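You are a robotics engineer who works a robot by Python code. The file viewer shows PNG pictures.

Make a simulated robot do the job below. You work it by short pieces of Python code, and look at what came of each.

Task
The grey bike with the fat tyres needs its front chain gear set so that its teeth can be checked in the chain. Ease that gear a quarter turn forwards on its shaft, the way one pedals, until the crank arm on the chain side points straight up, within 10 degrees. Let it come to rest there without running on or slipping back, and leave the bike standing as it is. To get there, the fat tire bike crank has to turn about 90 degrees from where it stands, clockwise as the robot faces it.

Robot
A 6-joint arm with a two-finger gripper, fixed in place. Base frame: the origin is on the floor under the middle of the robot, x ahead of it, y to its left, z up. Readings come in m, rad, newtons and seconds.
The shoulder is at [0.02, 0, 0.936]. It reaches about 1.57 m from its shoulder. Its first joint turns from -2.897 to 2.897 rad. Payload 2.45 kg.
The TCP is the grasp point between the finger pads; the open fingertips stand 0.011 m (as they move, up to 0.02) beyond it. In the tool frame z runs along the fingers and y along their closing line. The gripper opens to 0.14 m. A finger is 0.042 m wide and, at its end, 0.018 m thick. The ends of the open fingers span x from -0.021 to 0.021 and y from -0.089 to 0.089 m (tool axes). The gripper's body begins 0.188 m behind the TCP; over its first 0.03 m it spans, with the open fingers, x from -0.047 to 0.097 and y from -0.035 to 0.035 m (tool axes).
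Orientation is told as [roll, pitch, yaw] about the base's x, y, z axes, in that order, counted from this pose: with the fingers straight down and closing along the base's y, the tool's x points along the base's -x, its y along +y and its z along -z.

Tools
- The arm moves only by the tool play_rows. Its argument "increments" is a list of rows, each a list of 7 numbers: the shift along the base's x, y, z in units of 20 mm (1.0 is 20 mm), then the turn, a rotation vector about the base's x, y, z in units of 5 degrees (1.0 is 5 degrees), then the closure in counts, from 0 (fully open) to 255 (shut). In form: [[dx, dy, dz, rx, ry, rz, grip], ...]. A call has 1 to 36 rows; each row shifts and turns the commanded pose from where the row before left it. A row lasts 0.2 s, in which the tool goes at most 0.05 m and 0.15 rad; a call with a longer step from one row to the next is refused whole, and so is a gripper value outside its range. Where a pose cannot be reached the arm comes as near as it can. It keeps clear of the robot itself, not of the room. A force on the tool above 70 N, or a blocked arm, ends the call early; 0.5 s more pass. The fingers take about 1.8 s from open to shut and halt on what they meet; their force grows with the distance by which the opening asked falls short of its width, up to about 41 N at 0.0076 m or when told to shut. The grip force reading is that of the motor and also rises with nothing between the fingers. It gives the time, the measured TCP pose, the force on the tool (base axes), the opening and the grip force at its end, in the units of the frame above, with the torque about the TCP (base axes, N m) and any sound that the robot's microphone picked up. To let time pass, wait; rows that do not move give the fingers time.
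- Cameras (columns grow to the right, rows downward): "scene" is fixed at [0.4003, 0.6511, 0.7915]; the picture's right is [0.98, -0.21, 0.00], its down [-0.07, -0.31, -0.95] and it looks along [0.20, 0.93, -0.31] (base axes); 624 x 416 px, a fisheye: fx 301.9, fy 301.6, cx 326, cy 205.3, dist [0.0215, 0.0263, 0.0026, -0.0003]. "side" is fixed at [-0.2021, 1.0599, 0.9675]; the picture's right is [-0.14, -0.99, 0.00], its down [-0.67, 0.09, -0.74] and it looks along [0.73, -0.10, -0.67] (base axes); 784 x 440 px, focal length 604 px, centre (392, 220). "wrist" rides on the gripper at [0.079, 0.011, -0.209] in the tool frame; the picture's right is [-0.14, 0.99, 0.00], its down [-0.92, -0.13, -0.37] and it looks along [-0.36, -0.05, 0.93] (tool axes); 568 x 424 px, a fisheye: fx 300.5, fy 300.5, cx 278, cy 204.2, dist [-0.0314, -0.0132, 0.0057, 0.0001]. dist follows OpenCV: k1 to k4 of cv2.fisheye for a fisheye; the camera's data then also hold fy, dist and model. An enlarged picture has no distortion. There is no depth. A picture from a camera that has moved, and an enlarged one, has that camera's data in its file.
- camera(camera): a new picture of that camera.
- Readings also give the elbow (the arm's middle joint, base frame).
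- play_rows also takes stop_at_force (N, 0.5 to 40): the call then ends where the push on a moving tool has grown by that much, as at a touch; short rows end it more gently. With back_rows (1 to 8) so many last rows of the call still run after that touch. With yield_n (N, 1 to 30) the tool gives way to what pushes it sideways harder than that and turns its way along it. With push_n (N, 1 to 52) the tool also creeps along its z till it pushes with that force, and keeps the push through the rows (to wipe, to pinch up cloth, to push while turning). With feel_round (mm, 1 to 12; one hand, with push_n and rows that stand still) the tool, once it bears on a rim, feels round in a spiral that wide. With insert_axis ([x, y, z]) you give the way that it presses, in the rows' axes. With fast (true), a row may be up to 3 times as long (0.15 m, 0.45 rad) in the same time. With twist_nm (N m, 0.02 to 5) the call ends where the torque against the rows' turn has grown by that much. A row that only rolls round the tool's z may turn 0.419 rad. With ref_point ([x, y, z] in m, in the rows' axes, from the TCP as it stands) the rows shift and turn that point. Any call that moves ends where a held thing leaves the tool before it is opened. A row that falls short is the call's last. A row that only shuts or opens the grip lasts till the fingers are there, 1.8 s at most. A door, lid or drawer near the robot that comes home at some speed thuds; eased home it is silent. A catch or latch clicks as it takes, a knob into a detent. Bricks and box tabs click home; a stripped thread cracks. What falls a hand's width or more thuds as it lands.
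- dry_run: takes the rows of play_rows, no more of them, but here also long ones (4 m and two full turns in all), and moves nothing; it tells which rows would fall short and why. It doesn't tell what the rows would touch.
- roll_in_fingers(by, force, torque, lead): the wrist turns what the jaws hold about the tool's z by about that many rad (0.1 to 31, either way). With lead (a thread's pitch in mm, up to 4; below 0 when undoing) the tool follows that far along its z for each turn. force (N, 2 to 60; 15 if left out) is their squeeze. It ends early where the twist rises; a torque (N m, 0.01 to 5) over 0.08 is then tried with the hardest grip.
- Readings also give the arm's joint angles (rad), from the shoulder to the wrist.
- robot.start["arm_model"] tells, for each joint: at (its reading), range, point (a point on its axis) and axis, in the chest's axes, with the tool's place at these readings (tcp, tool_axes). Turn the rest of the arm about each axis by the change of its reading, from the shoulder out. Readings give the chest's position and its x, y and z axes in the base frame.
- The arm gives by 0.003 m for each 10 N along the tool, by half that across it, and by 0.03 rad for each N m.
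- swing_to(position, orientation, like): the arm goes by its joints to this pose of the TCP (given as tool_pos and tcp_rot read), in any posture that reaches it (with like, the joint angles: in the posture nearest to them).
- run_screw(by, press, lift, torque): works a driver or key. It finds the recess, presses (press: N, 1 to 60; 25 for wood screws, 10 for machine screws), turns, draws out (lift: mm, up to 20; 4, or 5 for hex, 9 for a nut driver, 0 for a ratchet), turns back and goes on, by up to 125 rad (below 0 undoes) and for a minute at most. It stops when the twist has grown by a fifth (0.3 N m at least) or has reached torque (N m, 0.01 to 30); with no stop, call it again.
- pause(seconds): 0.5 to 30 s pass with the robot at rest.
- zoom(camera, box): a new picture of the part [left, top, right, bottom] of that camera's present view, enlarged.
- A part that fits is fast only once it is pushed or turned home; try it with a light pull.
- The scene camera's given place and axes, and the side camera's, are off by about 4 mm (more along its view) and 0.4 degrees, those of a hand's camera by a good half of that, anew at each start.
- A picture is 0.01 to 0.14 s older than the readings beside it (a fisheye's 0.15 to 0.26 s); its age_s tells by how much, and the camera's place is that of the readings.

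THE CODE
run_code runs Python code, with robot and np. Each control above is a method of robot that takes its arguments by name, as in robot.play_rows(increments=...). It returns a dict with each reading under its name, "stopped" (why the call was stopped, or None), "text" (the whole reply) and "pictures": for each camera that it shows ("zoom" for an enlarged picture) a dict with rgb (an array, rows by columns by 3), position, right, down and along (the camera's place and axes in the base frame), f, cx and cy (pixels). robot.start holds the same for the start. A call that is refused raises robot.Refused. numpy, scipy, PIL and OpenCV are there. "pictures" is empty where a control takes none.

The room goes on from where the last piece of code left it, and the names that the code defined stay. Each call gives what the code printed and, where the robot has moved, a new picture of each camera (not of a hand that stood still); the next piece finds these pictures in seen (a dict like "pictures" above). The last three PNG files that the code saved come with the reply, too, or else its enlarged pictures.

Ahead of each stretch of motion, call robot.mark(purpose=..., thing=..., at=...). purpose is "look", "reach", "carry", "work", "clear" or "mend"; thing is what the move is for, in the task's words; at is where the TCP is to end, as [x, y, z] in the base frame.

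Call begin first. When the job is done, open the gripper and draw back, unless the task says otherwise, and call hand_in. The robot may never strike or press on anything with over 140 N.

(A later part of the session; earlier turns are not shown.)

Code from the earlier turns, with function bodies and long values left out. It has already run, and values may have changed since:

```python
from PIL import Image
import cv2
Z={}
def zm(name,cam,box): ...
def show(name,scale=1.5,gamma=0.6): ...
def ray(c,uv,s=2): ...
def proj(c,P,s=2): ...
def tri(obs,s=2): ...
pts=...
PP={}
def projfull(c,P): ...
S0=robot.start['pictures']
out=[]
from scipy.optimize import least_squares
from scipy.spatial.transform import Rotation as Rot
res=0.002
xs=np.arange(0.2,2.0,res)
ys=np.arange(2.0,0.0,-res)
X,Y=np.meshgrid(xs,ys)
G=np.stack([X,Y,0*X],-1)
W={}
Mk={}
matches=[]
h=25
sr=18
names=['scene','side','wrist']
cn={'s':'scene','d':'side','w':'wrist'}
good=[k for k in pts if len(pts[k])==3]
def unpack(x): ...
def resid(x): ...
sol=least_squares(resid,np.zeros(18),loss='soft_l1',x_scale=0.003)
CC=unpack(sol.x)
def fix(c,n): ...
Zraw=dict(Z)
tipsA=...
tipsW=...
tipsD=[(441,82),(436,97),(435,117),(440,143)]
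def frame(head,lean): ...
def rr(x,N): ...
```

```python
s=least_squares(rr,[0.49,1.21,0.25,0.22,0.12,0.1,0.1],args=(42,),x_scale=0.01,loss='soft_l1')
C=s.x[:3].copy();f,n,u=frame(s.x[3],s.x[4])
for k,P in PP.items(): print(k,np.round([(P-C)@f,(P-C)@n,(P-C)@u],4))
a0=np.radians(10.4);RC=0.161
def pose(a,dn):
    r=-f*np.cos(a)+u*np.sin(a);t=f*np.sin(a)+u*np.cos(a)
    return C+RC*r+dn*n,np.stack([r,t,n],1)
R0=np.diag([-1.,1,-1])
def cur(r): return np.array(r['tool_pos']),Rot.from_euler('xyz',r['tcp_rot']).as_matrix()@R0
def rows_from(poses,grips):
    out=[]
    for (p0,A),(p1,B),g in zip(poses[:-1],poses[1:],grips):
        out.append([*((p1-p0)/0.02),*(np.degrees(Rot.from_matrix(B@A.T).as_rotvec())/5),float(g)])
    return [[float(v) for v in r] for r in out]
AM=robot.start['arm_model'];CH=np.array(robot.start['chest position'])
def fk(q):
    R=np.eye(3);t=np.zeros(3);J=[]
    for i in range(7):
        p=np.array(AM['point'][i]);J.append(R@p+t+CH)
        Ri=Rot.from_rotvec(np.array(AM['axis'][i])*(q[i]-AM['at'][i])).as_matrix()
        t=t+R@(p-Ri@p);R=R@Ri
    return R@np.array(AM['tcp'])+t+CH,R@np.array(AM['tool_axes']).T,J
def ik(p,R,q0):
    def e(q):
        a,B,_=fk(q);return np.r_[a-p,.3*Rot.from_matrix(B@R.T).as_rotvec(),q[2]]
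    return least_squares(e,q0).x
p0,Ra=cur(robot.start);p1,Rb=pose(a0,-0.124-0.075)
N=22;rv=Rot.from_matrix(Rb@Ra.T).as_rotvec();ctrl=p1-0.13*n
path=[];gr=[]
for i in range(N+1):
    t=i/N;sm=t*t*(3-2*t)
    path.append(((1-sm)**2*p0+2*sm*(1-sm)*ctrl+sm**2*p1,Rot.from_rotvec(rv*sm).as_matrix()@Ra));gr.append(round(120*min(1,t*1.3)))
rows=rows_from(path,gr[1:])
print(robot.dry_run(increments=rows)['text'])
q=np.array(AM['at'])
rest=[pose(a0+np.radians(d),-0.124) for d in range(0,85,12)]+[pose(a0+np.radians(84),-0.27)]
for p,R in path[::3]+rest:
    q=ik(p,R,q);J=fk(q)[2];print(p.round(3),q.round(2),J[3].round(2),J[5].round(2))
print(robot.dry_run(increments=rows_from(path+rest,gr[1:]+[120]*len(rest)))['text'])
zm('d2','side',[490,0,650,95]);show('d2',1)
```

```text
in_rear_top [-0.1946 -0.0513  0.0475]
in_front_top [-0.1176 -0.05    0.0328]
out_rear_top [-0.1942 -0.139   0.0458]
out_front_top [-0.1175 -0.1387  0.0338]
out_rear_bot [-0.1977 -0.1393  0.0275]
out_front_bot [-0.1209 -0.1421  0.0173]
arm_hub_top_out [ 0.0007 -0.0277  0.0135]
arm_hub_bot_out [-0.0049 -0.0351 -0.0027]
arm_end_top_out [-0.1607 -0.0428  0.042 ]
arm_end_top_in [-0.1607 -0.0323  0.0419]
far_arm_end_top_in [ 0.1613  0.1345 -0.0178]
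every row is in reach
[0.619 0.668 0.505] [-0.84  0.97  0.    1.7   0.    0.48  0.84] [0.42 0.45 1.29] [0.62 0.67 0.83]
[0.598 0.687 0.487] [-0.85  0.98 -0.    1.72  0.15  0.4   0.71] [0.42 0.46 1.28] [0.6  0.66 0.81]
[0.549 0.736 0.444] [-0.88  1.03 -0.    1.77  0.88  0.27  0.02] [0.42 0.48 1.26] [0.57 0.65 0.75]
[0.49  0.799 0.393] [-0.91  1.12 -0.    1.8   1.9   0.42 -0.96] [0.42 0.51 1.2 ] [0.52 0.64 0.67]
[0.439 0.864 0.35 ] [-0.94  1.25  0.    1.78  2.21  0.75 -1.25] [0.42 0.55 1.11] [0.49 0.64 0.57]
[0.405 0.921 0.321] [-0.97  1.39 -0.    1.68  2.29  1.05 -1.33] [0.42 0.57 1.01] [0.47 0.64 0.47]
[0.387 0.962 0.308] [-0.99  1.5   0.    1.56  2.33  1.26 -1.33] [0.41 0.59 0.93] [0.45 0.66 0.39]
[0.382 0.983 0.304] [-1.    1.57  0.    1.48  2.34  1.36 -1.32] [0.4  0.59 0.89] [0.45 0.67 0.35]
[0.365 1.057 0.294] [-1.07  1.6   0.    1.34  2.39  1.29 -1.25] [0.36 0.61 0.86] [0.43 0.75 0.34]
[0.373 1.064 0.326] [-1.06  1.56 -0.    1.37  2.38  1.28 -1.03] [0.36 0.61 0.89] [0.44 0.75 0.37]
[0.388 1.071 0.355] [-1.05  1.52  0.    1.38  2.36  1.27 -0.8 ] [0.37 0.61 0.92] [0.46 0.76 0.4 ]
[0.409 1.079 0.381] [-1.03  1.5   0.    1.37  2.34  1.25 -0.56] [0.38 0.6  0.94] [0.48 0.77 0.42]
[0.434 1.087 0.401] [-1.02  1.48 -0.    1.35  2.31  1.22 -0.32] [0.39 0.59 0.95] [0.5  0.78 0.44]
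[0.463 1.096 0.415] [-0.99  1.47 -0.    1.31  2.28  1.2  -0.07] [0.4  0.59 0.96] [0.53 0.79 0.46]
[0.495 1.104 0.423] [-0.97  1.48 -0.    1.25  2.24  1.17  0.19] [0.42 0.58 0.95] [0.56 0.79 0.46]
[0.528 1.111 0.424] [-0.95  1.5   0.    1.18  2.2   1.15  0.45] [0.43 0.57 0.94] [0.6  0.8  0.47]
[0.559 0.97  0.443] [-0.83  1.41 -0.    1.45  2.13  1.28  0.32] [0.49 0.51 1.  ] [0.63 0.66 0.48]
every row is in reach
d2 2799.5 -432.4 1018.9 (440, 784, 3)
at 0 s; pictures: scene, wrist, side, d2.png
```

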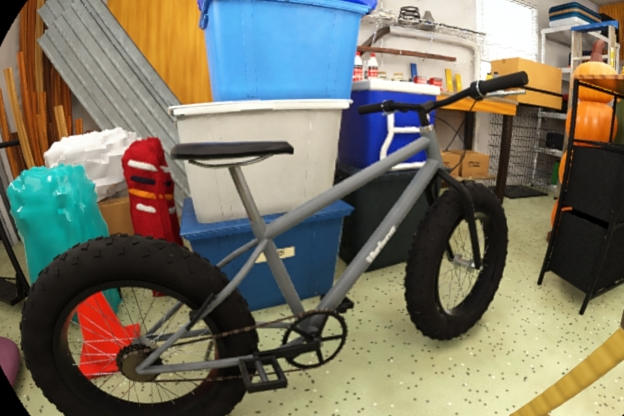

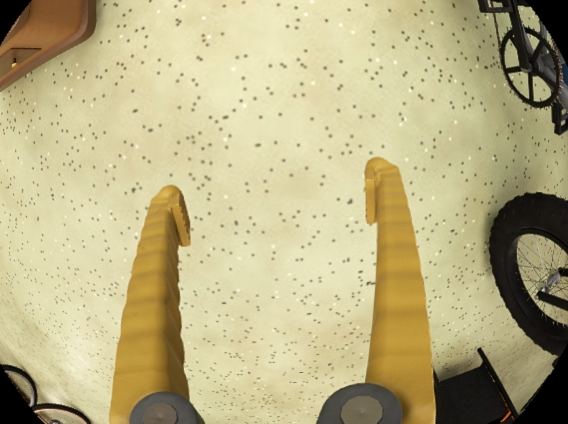

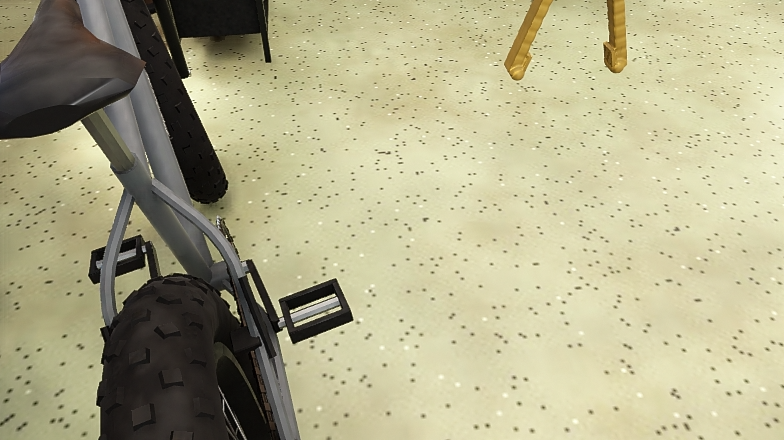

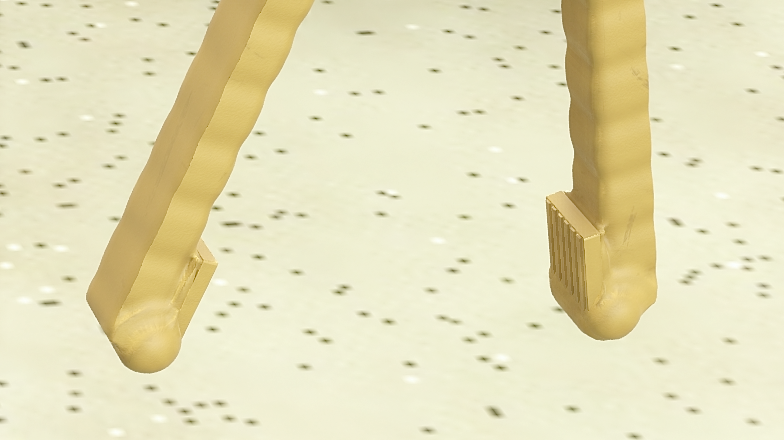

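```python
CAM=S0['scene']['position']
def segd(P,a,b):
    t=np.clip((P-a)@(b-a)/((b-a)@(b-a)),0,1);return np.linalg.norm(P-a-t*(b-a))
def clear(q):
    p,R,J=fk(q);ax=(J[4]-J[5]);ax/=np.linalg.norm(ax);top=J[5]+ax*((J[3]-J[5])@ax)
    return min(segd(CAM,J[1],J[3]),segd(CAM,top,J[5]),segd(CAM,J[5],p),np.linalg.norm(CAM-p-R@np.array([.079,.011,-.209])))
def gp(a,b,back=0,dr=0.023,dn=-0.125):
    r=-f*np.cos(a)+u*np.sin(a);t=f*np.sin(a)+u*np.cos(a)
    z=n*np.cos(b)-r*np.sin(b)
    return C+(RC+dr)*r+dn*n-back*z,np.stack([np.cross(t,z),t,z],1)
for bd in (20,30,35,40,45,50):
    b=np.radians(bd);q=np.array([-1.2,1.6,0,1.34,2.6,1.29,-1.25]);print('b',bd)
    for d,back in [(0,.07),(0,0),(30,0),(50,0),(60,0),(70,0),(84,0),(84,.12)]:
        p,R=gp(a0+np.radians(d),b,back);q=ik(p,R,q);print('  ',d,back,q.round(2),round(clear(q),3),fk(q)[2][5].round(2),round(np.linalg.norm(fk(q)[0]-p),4))
```

```text
b 20
   0 0.07 [-1.19  1.52  0.    1.66  2.89  1.43 -1.46] 0.107 [0.29 0.67 0.37] 0.0
   0 0 [-1.21  1.55  0.    1.51  2.9   1.31 -1.42] 0.124 [0.3  0.74 0.36] 0.0
   30 0 [-1.15  1.38  0.    1.58  2.75  1.05 -0.86] 0.092 [0.36 0.77 0.49] 0.0
   50 0 [-1.09  1.31 -0.    1.52  2.52  0.88 -0.38] 0.077 [0.44 0.8  0.56] 0.0
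   60 0 [-1.05  1.3   0.    1.46  2.37  0.82 -0.09] 0.089 [0.48 0.81 0.58] 0.0
   70 0 [-1.02  1.31  0.    1.39  2.19  0.79  0.22] 0.109 [0.53 0.82 0.59] 0.0
   84 0 [-0.97  1.35 -0.    1.24  1.94  0.8   0.66] 0.139 [0.6  0.84 0.59] 0.0
   84 0.12 [-0.88  1.23 -0.    1.47  1.94  0.88  0.55] 0.176 [0.63 0.74 0.65] 0.0
b 30
   0 0.07 [-1.28  1.51 -0.    1.68  3.16  1.42 -1.48] 0.176 [0.23 0.69 0.38] 0.0
   0 0 [-1.28  1.54 -0.    1.53  3.15  1.3  -1.48] 0.176 [0.25 0.75 0.36] 0.0
   30 0 [-1.21  1.33 -0.    1.61  2.98  0.93 -0.96] 0.134 [0.32 0.79 0.52] 0.0
   50 0 [-1.13  1.26  0.    1.54  2.66  0.69 -0.44] 0.107 [0.41 0.82 0.6 ] 0.0
   60 0 [-1.09  1.25 -0.    1.48  2.4   0.61 -0.08] 0.112 [0.46 0.83 0.62] 0.0
   70 0 [-1.04  1.27  0.    1.38  2.1   0.59  0.33] 0.129 [0.51 0.85 0.64] 0.0
   84 0 [-0.99  1.32 -0.    1.22  1.71  0.65  0.89] 0.158 [0.6  0.87 0.64] 0.0
   84 0.12 [-0.91  1.17 -0.    1.44  1.73  0.7   0.77] 0.191 [0.62 0.78 0.71] 0.0
b 35
   0 0.07 [-1.33  1.51 -0.    1.68  3.29  1.41 -1.49] 0.211 [0.2  0.7  0.38] 0.0
   0 0 [-1.31  1.54 -0.    1.53  3.28  1.29 -1.51] 0.203 [0.22 0.76 0.36] 0.0
   30 0 [-1.24  1.32  0.    1.62  3.1   0.87 -1.02] 0.157 [0.3  0.8  0.54] 0.0
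   50 0 [-1.15  1.24  0.    1.54  2.74  0.59 -0.49] 0.124 [0.39 0.83 0.62] 0.0
   60 0 [-1.11  1.24  0.    1.47  2.41  0.5  -0.07] 0.127 [0.45 0.85 0.64] 0.0
   70 0 [-1.06  1.25  0.    1.37  2.01  0.49  0.42] 0.142 [0.51 0.87 0.66] 0.0
   84 0 [-1.    1.3   0.    1.19  1.54  0.59  1.05] 0.168 [0.59 0.89 0.66] 0.0
   84 0.12 [-0.93  1.15 -0.    1.41  1.58  0.63  0.94] 0.202 [0.62 0.8  0.74] 0.0
b 40
   0 0.07 [-1.37  1.51 -0.    1.67  3.42  1.39 -1.51] 0.244 [0.17 0.71 0.38] 0.0
   0 0 [-1.35  1.54 -0.    1.52  3.41  1.27 -1.54] 0.229 [0.2  0.78 0.37] 0.0
   30 0 [-1.27  1.31  0.    1.61  3.24  0.81 -1.1 ] 0.179 [0.28 0.82 0.55] 0.0
   50 0 [-1.18  1.23  0.    1.54  2.84  0.49 -0.56] 0.144 [0.38 0.85 0.63] 0.0
   60 0 [-1.13  1.22 -0.    1.46  2.42  0.39 -0.06] 0.144 [0.44 0.87 0.66] 0.0
   70 0 [-1.08  1.24 -0.    1.35  1.87  0.39  0.58] 0.157 [0.5  0.88 0.68] 0.0
   84 0 [-1.01  1.3  -0.    1.16  1.34  0.55  1.25] 0.179 [0.59 0.91 0.68] 0.0
   84 0.12 [-0.95  1.14 -0.    1.37  1.38  0.58  1.14] 0.216 [0.62 0.83 0.77] 0.0
b 45
   0 0.07 [-1.41  1.5  -0.    1.65  3.56  1.36 -1.53] 0.277 [0.14 0.73 0.38] 0.0
   0 0 [-1.38  1.54  0.    1.5   3.53  1.26 -1.58] 0.254 [0.17 0.79 0.37] 0.0
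   30 0 [-1.29  1.3  -0.    1.6   3.39  0.75 -1.19] 0.202 [0.26 0.83 0.56] 0.0
   50 0 [-1.2   1.22 -0.    1.52  2.99  0.39 -0.67] 0.164 [0.36 0.87 0.65] 0.0
   60 0 [-1.14  1.21 -0.    1.44  2.4   0.27 -0.02] 0.162 [0.42 0.89 0.68] 0.0
   70 0 [-1.09  1.23  0.    1.33  1.62  0.31  0.83] 0.172 [0.49 0.9  0.7 ] 0.0
   84 0 [-1.02  1.3   0.    1.12  1.12  0.54  1.47] 0.189 [0.59 0.93 0.7 ] 0.0
   84 0.12 [-0.97  1.13  0.    1.32  1.15  0.56  1.38] 0.232 [0.61 0.86 0.79] 0.0
b 50
   0 0.07 [-1.45  1.51  0.    1.62  3.69  1.33 -1.56] 0.307 [0.11 0.75 0.38] 0.0
   0 0 [-1.41  1.54 -0.    1.48  3.66  1.24 -1.62] 0.277 [0.15 0.81 0.37] 0.0
   30 0 [-1.32  1.29 -0.    1.58  3.56  0.7  -1.31] 0.225 [0.24 0.85 0.57] 0.0
   50 0 [-1.22  1.21  0.    1.5   3.21  0.29 -0.87] 0.186 [0.35 0.89 0.66] 0.0
   60 0 [-1.16  1.2  -0.    1.41  2.33  0.15  0.07] 0.182 [0.41 0.91 0.69] 0.0
   70 0 [-1.11  1.22  0.    1.29  1.23  0.26  1.23] 0.189 [0.48 0.93 0.71] 0.0
   84 0 [-1.03  1.3   0.    1.07  0.89  0.56  1.7 ] 0.199 [0.59 0.95 0.72] 0.0
   84 0.12 [-0.99  1.14 -0.    1.26  0.91  0.57  1.63] 0.249 [0.61 0.89 0.82] 0.0
at 0 s; pictures: none, as the robot has not moved
```

```python
def gp2(a,b,back=0,sg=1,dn=-0.12):
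    r=-f*np.cos(a)+u*np.sin(a);t=f*np.sin(a)+u*np.cos(a)
    z=n*np.cos(b)-t*np.sin(b);y=-sg*r
    return C+RC*r+dn*n-back*z,np.stack([np.cross(y,z),y,z],1)
for sg in (1,-1):
  for bd in (25,30,35,40):
    b=np.radians(bd);q=np.array([-1.1,1.4,0,1.34,2.2,1.0,0.4 if sg==1 else -2.7]);print('sg',sg,'b',bd,np.degrees(Rot.from_matrix(gp2(a0,b,0,sg)[1]@Ra.T).magnitude()).round())
    for d,back in [(0,.08),(0,0),(10,0),(20,0),(40,0),(60,0),(84,0),(84,.10)]:
        p,R=gp2(a0+np.radians(d),b,back,sg);q=ik(p,R,q);print('  ',d,back,q.round(2),round(clear(q),3),fk(q)[2][5].round(2),round(np.linalg.norm(fk(q)[0]-p),4))
    if sg==-1: break
print(clear(np.array(AM['at'])))
```

```text
sg 1 b 25 99.0
   0 0.08 [-1.03  1.37 -0.    1.55  2.16  0.88  0.43] 0.045 [0.47 0.74 0.51] 0.0
   0 0 [-1.08  1.45  0.    1.39  2.16  0.82  0.51] 0.059 [0.45 0.8  0.46] 0.0
   10 0 [-1.06  1.43  0.    1.36  2.02  0.85  0.78] 0.063 [0.48 0.81 0.48] 0.0
   20 0 [-1.04  1.43  0.    1.32  1.9   0.9   1.04] 0.073 [0.51 0.82 0.5 ] 0.0
   40 0 [-0.98  1.45  0.    1.19  1.73  1.03  1.52] 0.098 [0.58 0.84 0.51] 0.0
   60 0 [-0.94  1.53  0.    1.    1.65  1.19  1.95] 0.114 [0.65 0.85 0.5 ] 0.0
   84 0 [-0.89  1.69  0.    0.67  1.68  1.35  2.48] 0.118 [0.72 0.86 0.45] 0.0
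   84 0.1 [-0.8   1.64  0.    0.79  1.62  1.41  2.42] 0.189 [0.78 0.78 0.46] 0.0
sg 1 b 30 97.0
   0 0.08 [-1.04  1.34  0.    1.54  2.08  0.77  0.52] 0.056 [0.47 0.76 0.53] 0.0
   0 0 [-1.09  1.43 -0.    1.38  2.08  0.73  0.59] 0.071 [0.45 0.82 0.49] 0.0
   10 0 [-1.06  1.41  0.    1.34  1.91  0.77  0.89] 0.075 [0.48 0.83 0.5 ] 0.0
   20 0 [-1.04  1.42  0.    1.29  1.77  0.84  1.16] 0.084 [0.52 0.84 0.52] 0.0
   40 0 [-0.98  1.46 -0.    1.13  1.59  1.03  1.63] 0.106 [0.59 0.86 0.52] 0.0
   60 0 [-0.93  1.55 -0.    0.9   1.54  1.23  2.06] 0.114 [0.67 0.87 0.5 ] 0.0
   84 0 [-0.88  1.77 -0.    0.46  1.6   1.41  2.62] 0.123 [0.74 0.88 0.45] 0.0
   84 0.1 [-0.8   1.72 -0.    0.57  1.55  1.48  2.56] 0.185 [0.81 0.81 0.45] 0.0
sg 1 b 35 94.0
   0 0.08 [-1.05  1.31  0.    1.52  1.98  0.68  0.63] 0.07 [0.47 0.78 0.56] 0.0
   0 0 [-1.1   1.41 -0.    1.37  1.97  0.64  0.7 ] 0.084 [0.45 0.84 0.51] 0.0
   10 0 [-1.07  1.4  -0.    1.32  1.76  0.71  1.02] 0.087 [0.48 0.85 0.52] 0.0
   20 0 [-1.04  1.41  0.    1.25  1.61  0.81  1.29] 0.096 [0.52 0.86 0.54] 0.0
   40 0 [-0.98  1.47  0.    1.06  1.46  1.04  1.75] 0.112 [0.61 0.88 0.54] 0.0
   60 0 [-0.93  1.59  0.    0.79  1.43  1.28  2.16] 0.109 [0.69 0.89 0.51] 0.0
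   84 0 [-0.88  1.9   0.    0.16  1.54  1.47  2.8 ] 0.165 [0.75 0.89 0.45] 0.006
   84 0.1 [-0.8   1.9  -0.    0.16  1.5   1.56  2.8 ] 0.211 [0.83 0.83 0.45] 0.0045
sg 1 b 40 92.0
   0 0.08 [-1.06  1.29  0.    1.49  1.84  0.59  0.78] 0.087 [0.47 0.81 0.58] 0.0
   0 0 [-1.11  1.39  0.    1.34  1.81  0.56  0.86] 0.098 [0.45 0.86 0.53] 0.0
   10 0 [-1.08  1.39 -0.    1.28  1.6   0.66  1.18] 0.1 [0.49 0.87 0.54] 0.0
   20 0 [-1.05  1.41 -0.    1.2   1.45  0.79  1.44] 0.106 [0.53 0.88 0.55] 0.0
   40 0 [-0.98  1.48 -0.    0.99  1.33  1.07  1.86] 0.115 [0.62 0.9  0.55] 0.0
   60 0 [-0.93  1.64 -0.    0.65  1.34  1.35  2.27] 0.099 [0.7  0.91 0.52] 0.0
   84 0 [-0.88  1.9  -0.    0.16  1.52  1.51  2.8 ] 0.162 [0.76 0.89 0.45] 0.0186
   84 0.1 [-0.8   1.89 -0.    0.16  1.48  1.58  2.8 ] 0.208 [0.83 0.83 0.46] 0.0211
sg -1 b 25 108.0
   0 0.08 [-1.03  1.37  0.    1.55  2.16  0.88 -2.71] 0.045 [0.47 0.74 0.51] 0.0
   0 0 [-1.08  1.45 -0.    1.39  2.16  0.82 -2.63] 0.059 [0.45 0.8  0.46] 0.0
   10 0 [-1.06  1.43  0.    1.36  2.02  0.85 -2.36] 0.063 [0.48 0.81 0.48] 0.0
   20 0 [-1.04  1.43 -0.    1.32  1.9   0.9  -2.1 ] 0.073 [0.51 0.82 0.5 ] 0.0
   40 0 [-0.98  1.45 -0.    1.19  1.73  1.03 -1.62] 0.098 [0.58 0.84 0.51] 0.0
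   60 0 [-0.94  1.53 -0.    1.    1.65  1.19 -1.19] 0.114 [0.65 0.85 0.5 ] 0.0
   84 0 [-0.89  1.69  0.    0.67  1.68  1.35 -0.66] 0.118 [0.72 0.86 0.45] 0.0
   84 0.1 [-0.8   1.64 -0.    0.79  1.62  1.41 -0.72] 0.189 [0.78 0.78 0.46] 0.0
0.1617306205251806
at 0 s; pictures: none, as the robot has not moved
```

```python
B=np.radians(33)
def g3(a,back=0):
    p,R=gp(a,B,back,dr=0.022,dn=-0.126);return p,R@np.diag([-1.,-1,1])
qs=np.array(AM['at'])
pg,Rg=g3(a0,0.07)
qg=ik(pg,Rg,np.array([-1.33,1.51,0,1.68,0.15,-1.41,-1.49]));print(qg.round(3),pg,np.degrees(Rot.from_matrix(Rg@Ra.T).magnitude()))
for b2,b3,b5 in ((0,0,0),(-.1,-.08,0.1),(-.08,-.15,0.2)):
    print(b2,b3,b5)
    for t in np.linspace(0,1,11):
        q=qs+(qg-qs)*t+4*t*(1-t)*np.array([0,b2,0,b3,0,b5,0]);p=fk(q)[0]
        print('  ',round(t,1),p.round(3),round((p-C)@n,3),round(clear(q),3),q[5].round(2))
q=qg
for d,back in [(0,0),(20,0),(40,0),(50,0),(60,0),(70,0),(84,0),(84,.12)]:
    q=ik(*g3(a0+np.radians(d),back),q);print(d,q.round(2),round(clear(q),3))
```

```text
[-1.305  1.51   0.     1.685  0.092 -1.415 -1.484] [0.32006141 0.98711756 0.31244884] 160.45213018456434
0 0 0
   0.0 [0.618 0.667 0.505] -0.584 0.162 0.47
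   0.1 [0.61  0.723 0.46 ] -0.522 0.172 0.28
   0.2 [0.596 0.777 0.421] -0.462 0.13 0.09
   0.3 [0.576 0.826 0.388] -0.406 0.09 -0.09
   0.4 [0.552 0.871 0.362] -0.354 0.058 -0.28
   0.5 [0.523 0.91  0.342] -0.307 0.046 -0.47
   0.6 [0.49  0.942 0.327] -0.267 0.064 -0.66
   0.7 [0.452 0.966 0.317] -0.234 0.094 -0.85
   0.8 [0.411 0.982 0.311] -0.209 0.127 -1.04
   0.9 [0.367 0.989 0.31 ] -0.192 0.161 -1.23
   1.0 [0.32  0.987 0.312] -0.185 0.195 -1.42
-0.1 -0.08 0.1
   0.0 [0.618 0.667 0.505] -0.584 0.162 0.47
   0.1 [0.627 0.745 0.502] -0.51 0.167 0.32
   0.2 [0.626 0.818 0.497] -0.438 0.173 0.16
   0.3 [0.615 0.885 0.49 ] -0.371 0.149 -0.01
   0.4 [0.594 0.942 0.479] -0.309 0.126 -0.19
   0.5 [0.565 0.989 0.463] -0.255 0.109 -0.37
   0.6 [0.527 1.022 0.441] -0.212 0.102 -0.56
   0.7 [0.483 1.041 0.414] -0.181 0.11 -0.77
   0.8 [0.433 1.042 0.383] -0.165 0.133 -0.97
   0.9 [0.378 1.024 0.348] -0.166 0.163 -1.19
   1.0 [0.32  0.987 0.312] -0.185 0.195 -1.42
-0.08 -0.15 0.2
   0.0 [0.618 0.667 0.505] -0.584 0.162 0.47
   0.1 [0.63  0.749 0.502] -0.507 0.173 0.36
   0.2 [0.631 0.826 0.496] -0.432 0.186 0.22
   0.3 [0.621 0.896 0.486] -0.361 0.167 0.07
   0.4 [0.601 0.956 0.471] -0.296 0.146 -0.09
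   0.5 [0.572 1.005 0.452] -0.24 0.127 -0.27
   0.6 [0.534 1.039 0.428] -0.196 0.115 -0.47
   0.7 [0.489 1.057 0.4  ] -0.165 0.118 -0.68
   0.8 [0.437 1.055 0.37 ] -0.151 0.135 -0.91
   0.9 [0.38  1.033 0.339] -0.157 0.163 -1.15
   1.0 [0.32  0.987 0.312] -0.185 0.195 -1.42
0 [-1.3   1.54  0.    1.53  0.09 -1.29 -1.5 ] 0.191
20 [-1.26  1.39 -0.    1.61  0.   -1.04 -1.18] 0.166
40 [-1.19  1.28 -0.    1.59 -0.23 -0.75 -0.77] 0.127
50 [-1.14  1.25  0.    1.55 -0.44 -0.63 -0.47] 0.116
60 [-1.1   1.24  0.    1.47 -0.73 -0.55 -0.08] 0.12
70 [-1.05  1.26  0.    1.38 -1.09 -0.53  0.38] 0.136
84 [-0.99  1.31 -0.    1.21 -1.53 -0.61  0.98] 0.164
84 [-0.92  1.16  0.    1.43 -1.49 -0.66  0.87] 0.197
at 0 s; pictures: none, as the robot has not moved
```

```python
from scipy.special import comb
pg,Rg=g3(a0,0.03);pg=pg-0.04*n
qg=ik(pg,Rg,qg);print(qg.round(2),pg,clear(qg))
r0=-f*np.cos(a0)+u*np.sin(a0);t0=f*np.sin(a0)+u*np.cos(a0)
def pedd(P):
    d=P-C;v=np.abs([d@r0-RC,d@t0,d@n+0.095])-np.array([.04,.012,.046]);return np.linalg.norm(np.maximum(v,0))
def fingd(q,gap=.08):
    p,R,_=fk(q);return min(pedd(p+R@np.array([x,y,z])) for x in(-.021,.021) for y in(-gap/2,gap/2,-gap/2-.018,gap/2+.018) for z in(.018,-.03))
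def bez(x,t):
    cp=[qs+(qg-qs)*k/4 for k in range(5)]
    for k in range(3): cp[k+1]=cp[k+1].copy();cp[k+1][[0,1,3,5,6]]+=x[5*k:5*k+5]
    return sum(comb(4,k)*t**k*(1-t)**(4-k)*cp[k] for k in range(5))
ts=np.linspace(0,1,21)
def cost(x):
    Q=np.array([bez(x,t) for t in ts]);P=np.array([fk(q)[0] for q in Q])
    return np.r_[np.diff(P,axis=0).ravel()*10,np.diff(P,2,axis=0).ravel()*40,np.diff(Q,axis=0).ravel()*1.0,np.diff(Q,2,axis=0).ravel()*4,
      [60*max(0,.113-clear(q)) for q in Q],[60*max(0,.04+.1*min(.3,1-t)-fingd(q)) for q,t in zip(Q,ts)]]
o=least_squares(cost,np.tile([0,-.1,-.15,.2,0],3),max_nfev=40)
N=30;path=[];gr=[]
def ease(t,k=.2):
    v=1/(1-k)
    return v*t*t/(2*k) if t<k else (1-v*(1-t)**2/(2*k) if t>1-k else v*(t-k/2))
for i in range(N+1):
    t=ease(i/N);q=bez(o.x,t);p,R,_=fk(q);p=p+(1-t)*(p0-fk(qs)[0]);R=Rot.from_matrix(R).as_matrix()
    path.append((p,R));gr.append(round(120*min(1,i/N*1.4)))
    if i%2==0: print(p.round(3),q.round(2),round((p-C)@n,3),round(clear(q),3),round(fingd(q),3))
path[0]=(p0,Ra);path[-1]=(pg,Rg)
print('len',sum(np.linalg.norm(a[0]-b[0]) for a,b in zip(path,path[1:])),np.linalg.norm(pg-p0))
rows=rows_from(path,gr[1:]);A=np.array(rows);print(np.linalg.norm(A[:,:3],axis=1).max()*.02,np.radians(np.linalg.norm(A[:,3:6],axis=1).max()*5))
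rest=[g3(a0+np.radians(d)) for d in (0,21,42,63,84)]+[g3(a0+np.radians(84),.12)]
d=robot.dry_run(increments=rows_from(path+rest,gr[1:]+[120]*6));print(d)
```

```text
[-1.27  1.51  0.    1.67  0.06 -1.41 -1.49] [0.34248023 0.98504956 0.30938714] 0.1728406394990668
[0.619 0.668 0.505] [-0.84  0.97  0.    1.7   0.    0.47  0.84] -0.583 0.162 0.42
[0.613 0.674 0.502] [-0.85  0.97  0.    1.7   0.    0.47  0.81] -0.576 0.159 0.411
[0.597 0.693 0.494] [-0.88  0.99  0.    1.69  0.    0.47  0.71] -0.553 0.152 0.385
[0.57  0.725 0.482] [-0.92  1.    0.    1.67  0.01  0.46  0.54] -0.515 0.146 0.346
[0.539 0.764 0.47 ] [-0.97  1.02  0.    1.65  0.01  0.44  0.34] -0.469 0.149 0.296
[0.509 0.801 0.456] [-1.02  1.04  0.    1.64  0.02  0.38  0.14] -0.425 0.137 0.25
[0.48  0.834 0.44 ] [-1.07  1.06  0.    1.65  0.02  0.29 -0.06] -0.384 0.125 0.211
[0.452 0.863 0.42 ] [-1.11  1.08  0.    1.67  0.03  0.16 -0.27] -0.348 0.117 0.175
[0.426 0.887 0.398] [-1.14  1.11  0.    1.7   0.03 -0.   -0.47] -0.316 0.112 0.143
[0.405 0.907 0.375] [-1.17  1.14  0.    1.74  0.04 -0.21 -0.66] -0.288 0.114 0.118
[0.387 0.926 0.355] [-1.2   1.19  0.    1.77  0.04 -0.44 -0.86] -0.264 0.123 0.098
[0.372 0.943 0.338] [-1.22  1.26  0.    1.79  0.05 -0.7  -1.05] -0.242 0.137 0.08
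[0.361 0.96  0.326] [-1.25  1.34  0.    1.78  0.05 -0.98 -1.23] -0.221 0.151 0.06
[0.351 0.975 0.317] [-1.26  1.43  0.    1.74  0.06 -1.22 -1.38] -0.204 0.163 0.045
[0.345 0.983 0.312] [-1.27  1.49  0.    1.69  0.06 -1.36 -1.46] -0.194 0.17 0.038
[0.342 0.985 0.309] [-1.27  1.51  0.    1.67  0.06 -1.41 -1.49] -0.191 0.173 0.037
len 0.4703050959599449 0.4640736644587413
0.025771853739878177 0.1433683781755485
{'stopped': None, 'text': 'every row is in reach', 'every row is in reach': '', 'pictures': {}}
at 0 s; pictures: scene, wrist, side
```

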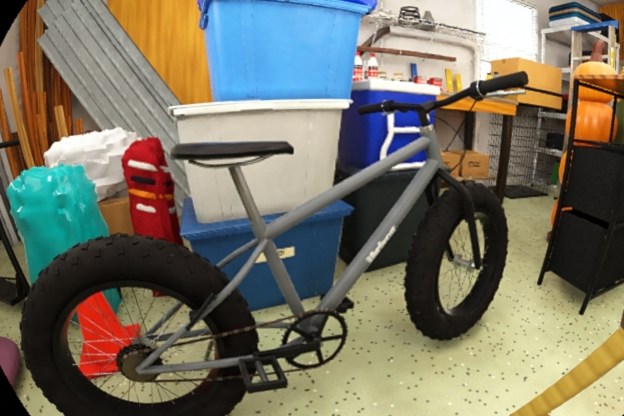

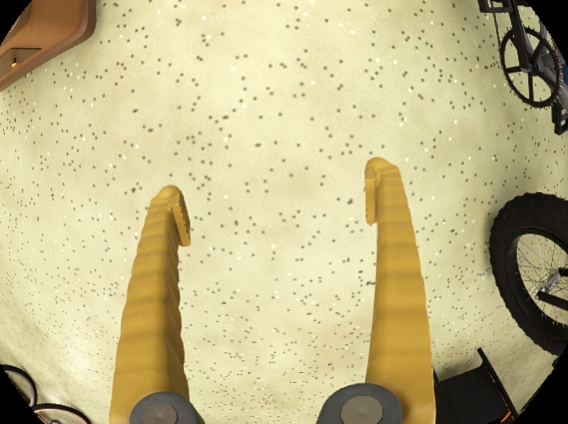

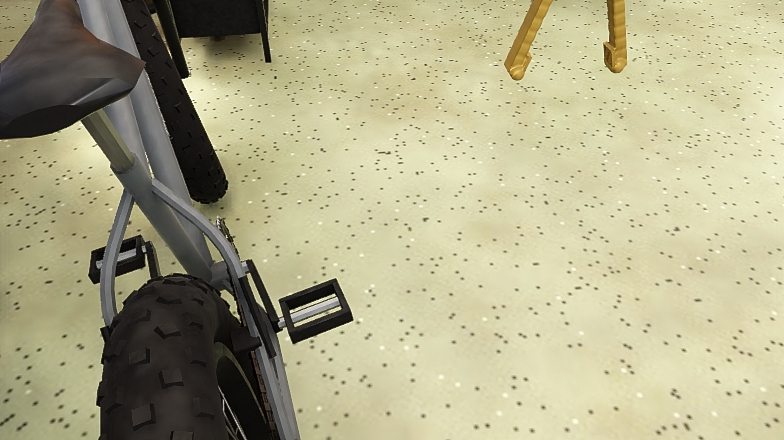

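```python
from scipy.optimize import brentq
best=None
for N in (30,31,32):
    for k in (.15,.18,.2):
        for sk in (1.0,1.02,1.04):
            fr=brentq(lambda s_:bez(o.x,ease((s_/N)**sk,k))[5],1,N-1)
            sc=abs(fr%0.5-.25)
            if best is None or sc<best[0]-.03: best=(sc,N,k,sk)
_,N,k,sk=best;path=[];gr=[]
for i in range(N+1):
    t=ease((i/N)**sk,k);p,R,_=fk(bez(o.x,t));path.append((p+(1-t)*(p0-fk(qs)[0]),Rot.from_matrix(R).as_matrix()));gr.append(round(120*min(1,i/N*1.4)))
path[0]=(p0,Ra);path[-1]=(pg,Rg)
rows=rows_from(path,gr[1:])
d=robot.dry_run(increments=rows)['text'];print(best,d)
if d.startswith('every row'):
    robot.mark(purpose='reach',thing='pedal of the crank arm on the chain side',at=[float(v) for v in g3(a0)[0]])
    r=robot.play_rows(increments=rows);print(r['text'])
    cmd=(pg,Rg);p,R=cur(r);print(p-pg,np.degrees(Rot.from_matrix(R@Rg.T).as_rotvec()))
```

```text
(0.0306644976742092, 30, 0.15, 1.02) every row is in reach
time_s: 6.5
tool_pos: [0.3402, 0.9858, 0.3108]
tcp_rot: [-1.362, -0.082, 2.763]
ft_force: [0.5, 0.0, -0.2]
ft_torque: [0.03, -0.02, -0.01]
finger_gap: 0.0752
grip_force: 0.0
joint angles: [-1.276, 1.513, 0.0, 1.674, 0.065, -1.407, -1.484]
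elbow: [0.2192, 0.6729, 0.9267]
joints allow a turn about the tool's z of: [4.363, -1.396]
chest position: [0.0004, -0.0011, 0.9351]
chest axes: [[1.0, 0.0, -0.0001], [0.0, 1.0, -0.0002], [0.0001, 0.0002, 1.0]]
[-0.00228023  0.00075044  0.00141286] [ 0.0382703   0.13920214 -0.13489063]
at 6 s; pictures: scene, wrist, side
```

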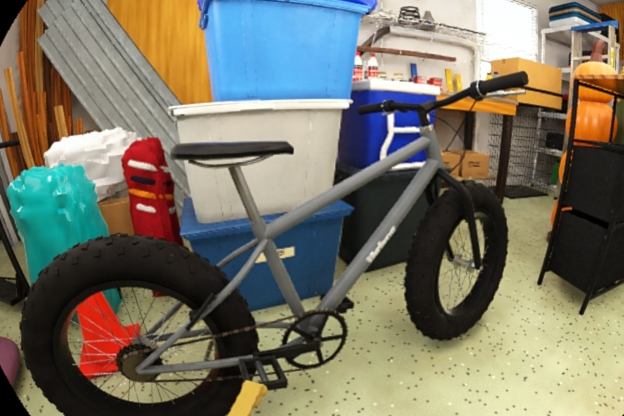

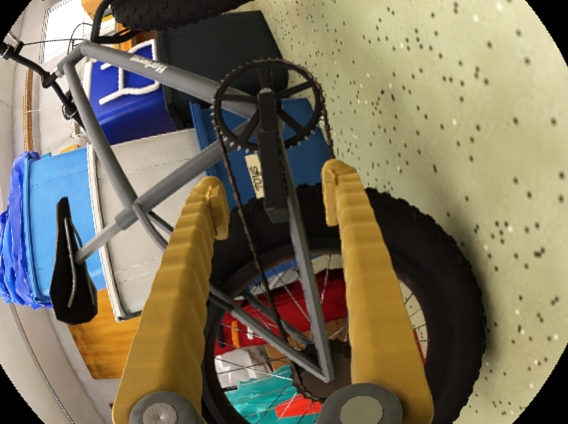

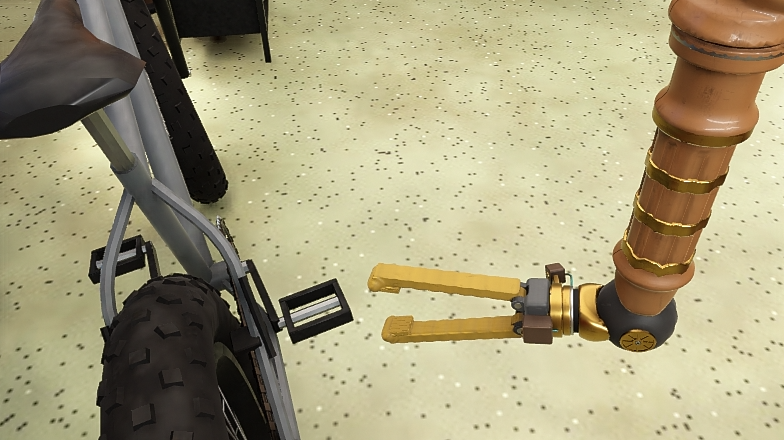

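```python
def fixw(c):
    c=dict(c);w=S0['wrist']
    M=np.stack([c[k] for k in('right','down','along')],1)@np.stack([w[k] for k in('right','down','along')],1).T
    c['position']=c['position']+M@CC['wrist'][0]
    for k in('right','down','along'):c[k]=M@CC['wrist'][1]@M.T@c[k]
    return c
def zf(nm,cam,box):
    zm(nm,cam,box);Zraw[nm]=Z[nm];Z[nm]=fixw(Z[nm]) if cam=='wrist' else fix(Z[nm],cam)
def overlay(nm,a,gamma=.55):
    im=(255*(Z[nm]['rgb']/255.)**gamma).astype(np.uint8);im=cv2.resize(im,None,fx=2,fy=2,interpolation=cv2.INTER_CUBIC)
    r=-f*np.cos(a)+u*np.sin(a);t=f*np.sin(a)+u*np.cos(a)
    def L(P,Q,col): cv2.line(im,tuple(int(round(v)) for v in proj(Z[nm],P)),tuple(int(round(v)) for v in proj(Z[nm],Q)),col,1,cv2.LINE_AA)
    V={(i,j,k):C+(RC+.0395*i)*r+.011*j*t+(-.095+.0455*k)*n for i in(-1,1) for j in(-1,1) for k in(-1,1)}
    for a_ in V:
        for b_ in V:
            if sum(x!=y for x,y in zip(a_,b_))==1: L(V[a_],V[b_],(255,0,0))
    L(C,C-.03*n,(0,255,0));L(C-.03*n,C+RC*r-.043*n,(0,255,255))
    for i in range(42):
        b=a+i*2*np.pi/42;cv2.circle(im,tuple(int(round(v)) for v in proj(Z[nm],C+.094*(-f*np.cos(b)+u*np.sin(b)))),2,(0,255,0),-1)
    Image.fromarray(im).save(nm+'_o.png')
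zf('w1','wrist',[185,50,365,230]);overlay('w1',a0)
zf('d3','side',[230,230,440,360]);overlay('d3',a0)
```

```text
w1 819.7 294.1 491.2 (568, 568, 3)
d3 2045.8 584.9 -33.8 (440, 784, 3)
at 6 s; pictures: w1_o.png, d3_o.png
```

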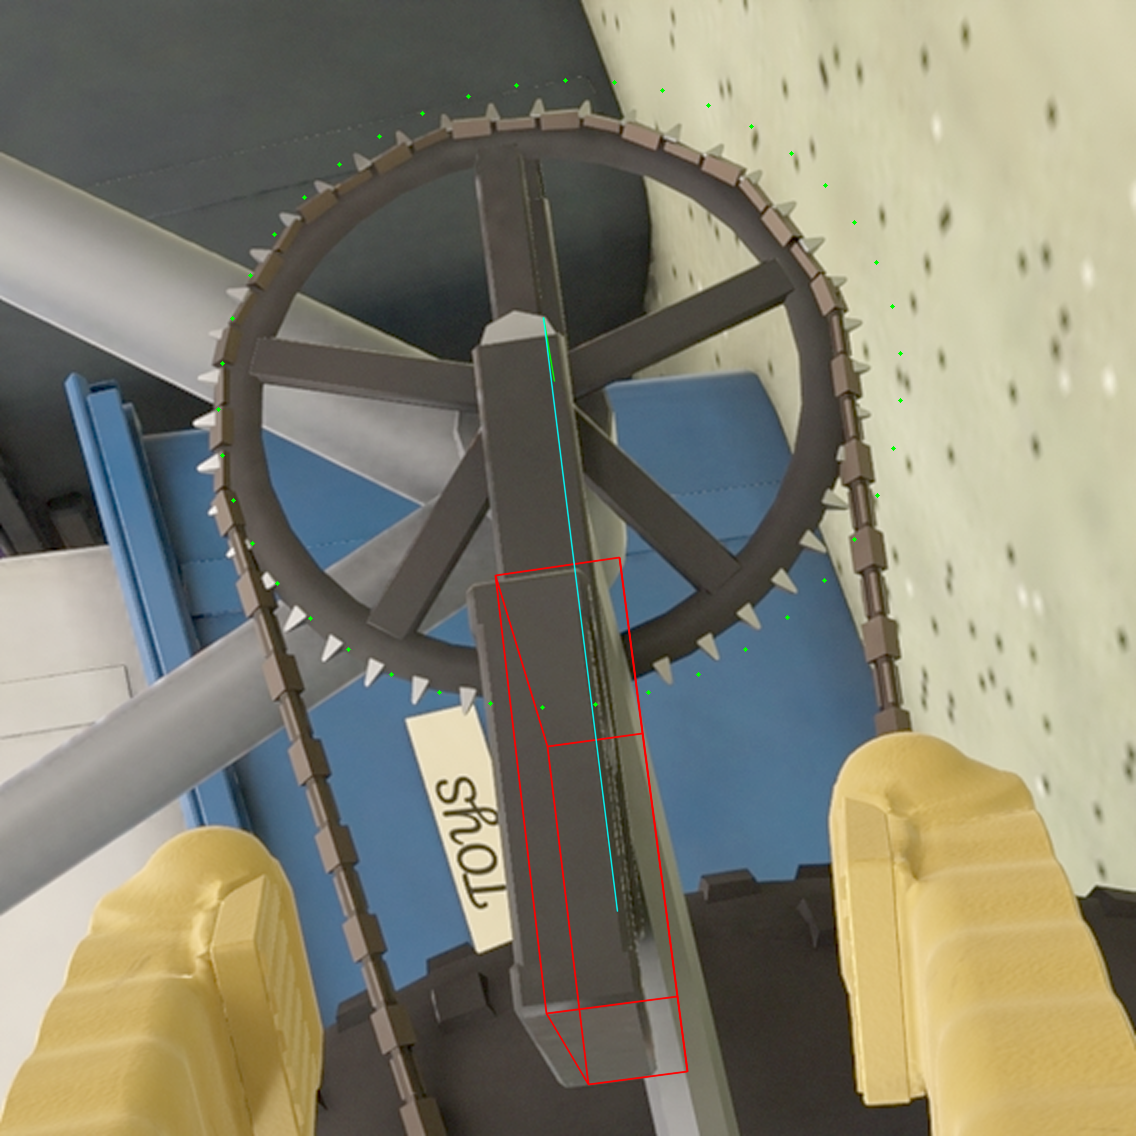

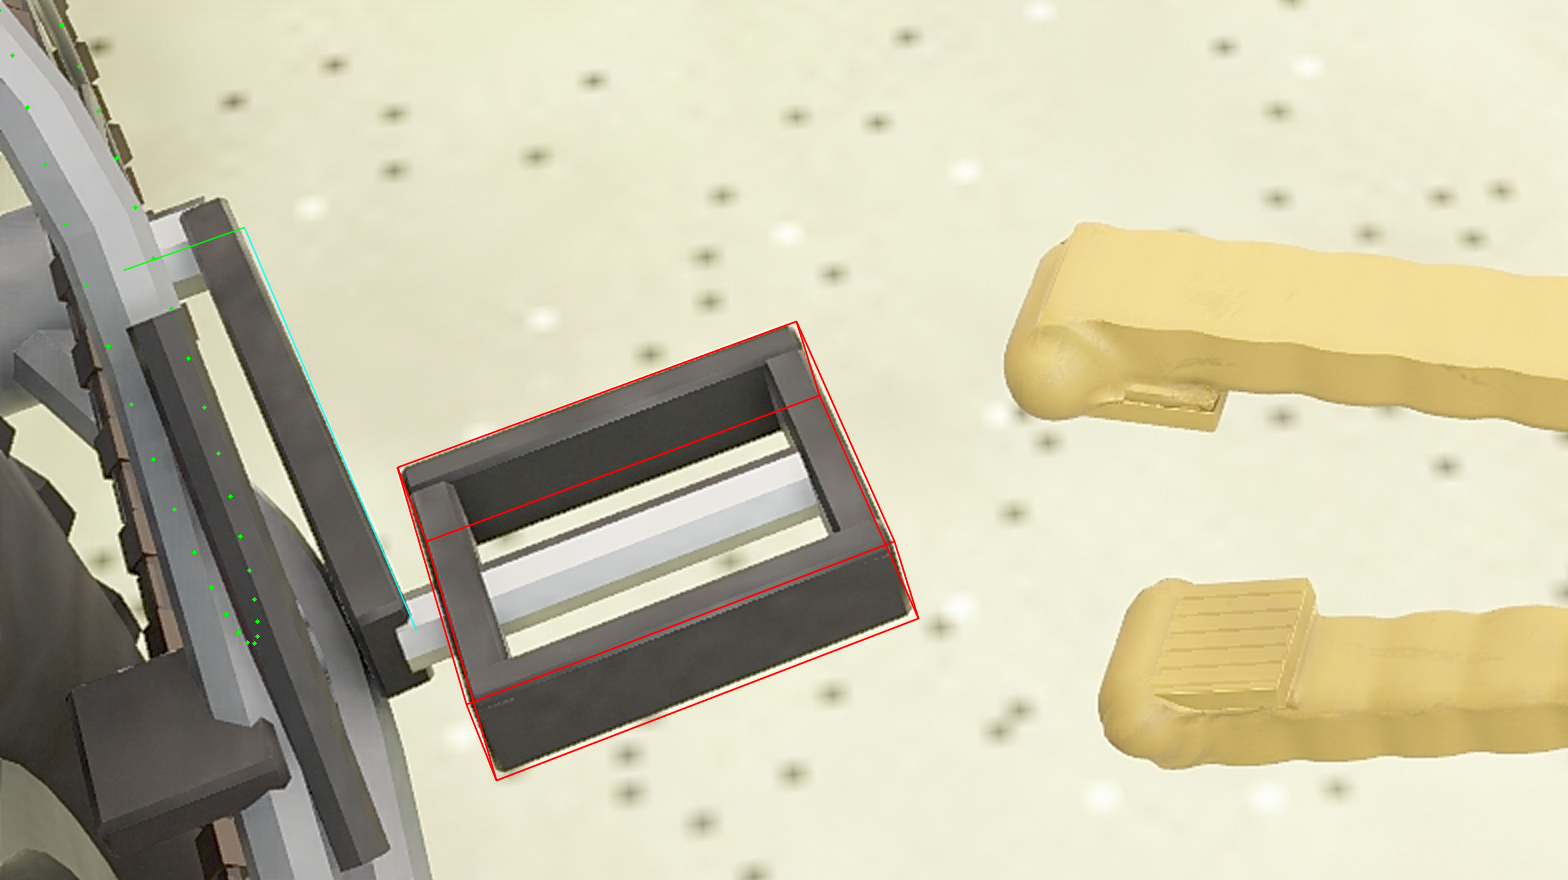

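```python
zf('w2','wrist',[190,140,360,255]);show('w2',2,.9)
zf('d4','side',[355,255,445,350]);show('d4',2,1.2)
zf('s3','scene',[215,350,295,416]);show('s3',2,.9)
W1=robot.camera(camera='wrist')['pictures']['wrist'];r1=r
print({a:b for a,b in W1.items() if a!='rgb'})
```

```text
w2 957.3 294.4 306.9 (568, 568, 3)
d4 2799.5 354.9 -162.1 (440, 784, 3)
s3 1818.6 824.9 -942.7 (624, 624, 3)
{'position': array([0.3396, 0.7647, 0.336 ]), 'right': array([-0.2781, -0.1125, -0.9539]), 'down': array([-0.9605,  0.022 ,  0.2775]), 'along': array([-0.0103,  0.9934, -0.1142]), 'f': 300.5, 'cx': 278.0, 'cy': 204.2, 'fy': 300.5, 'dist': array([-0.0314, -0.0132,  0.0057,  0.0001]), 'model': 'fisheye', 'age_s': 0.216}
at 6 s; pictures: w2.png, d4.png, s3.png
```

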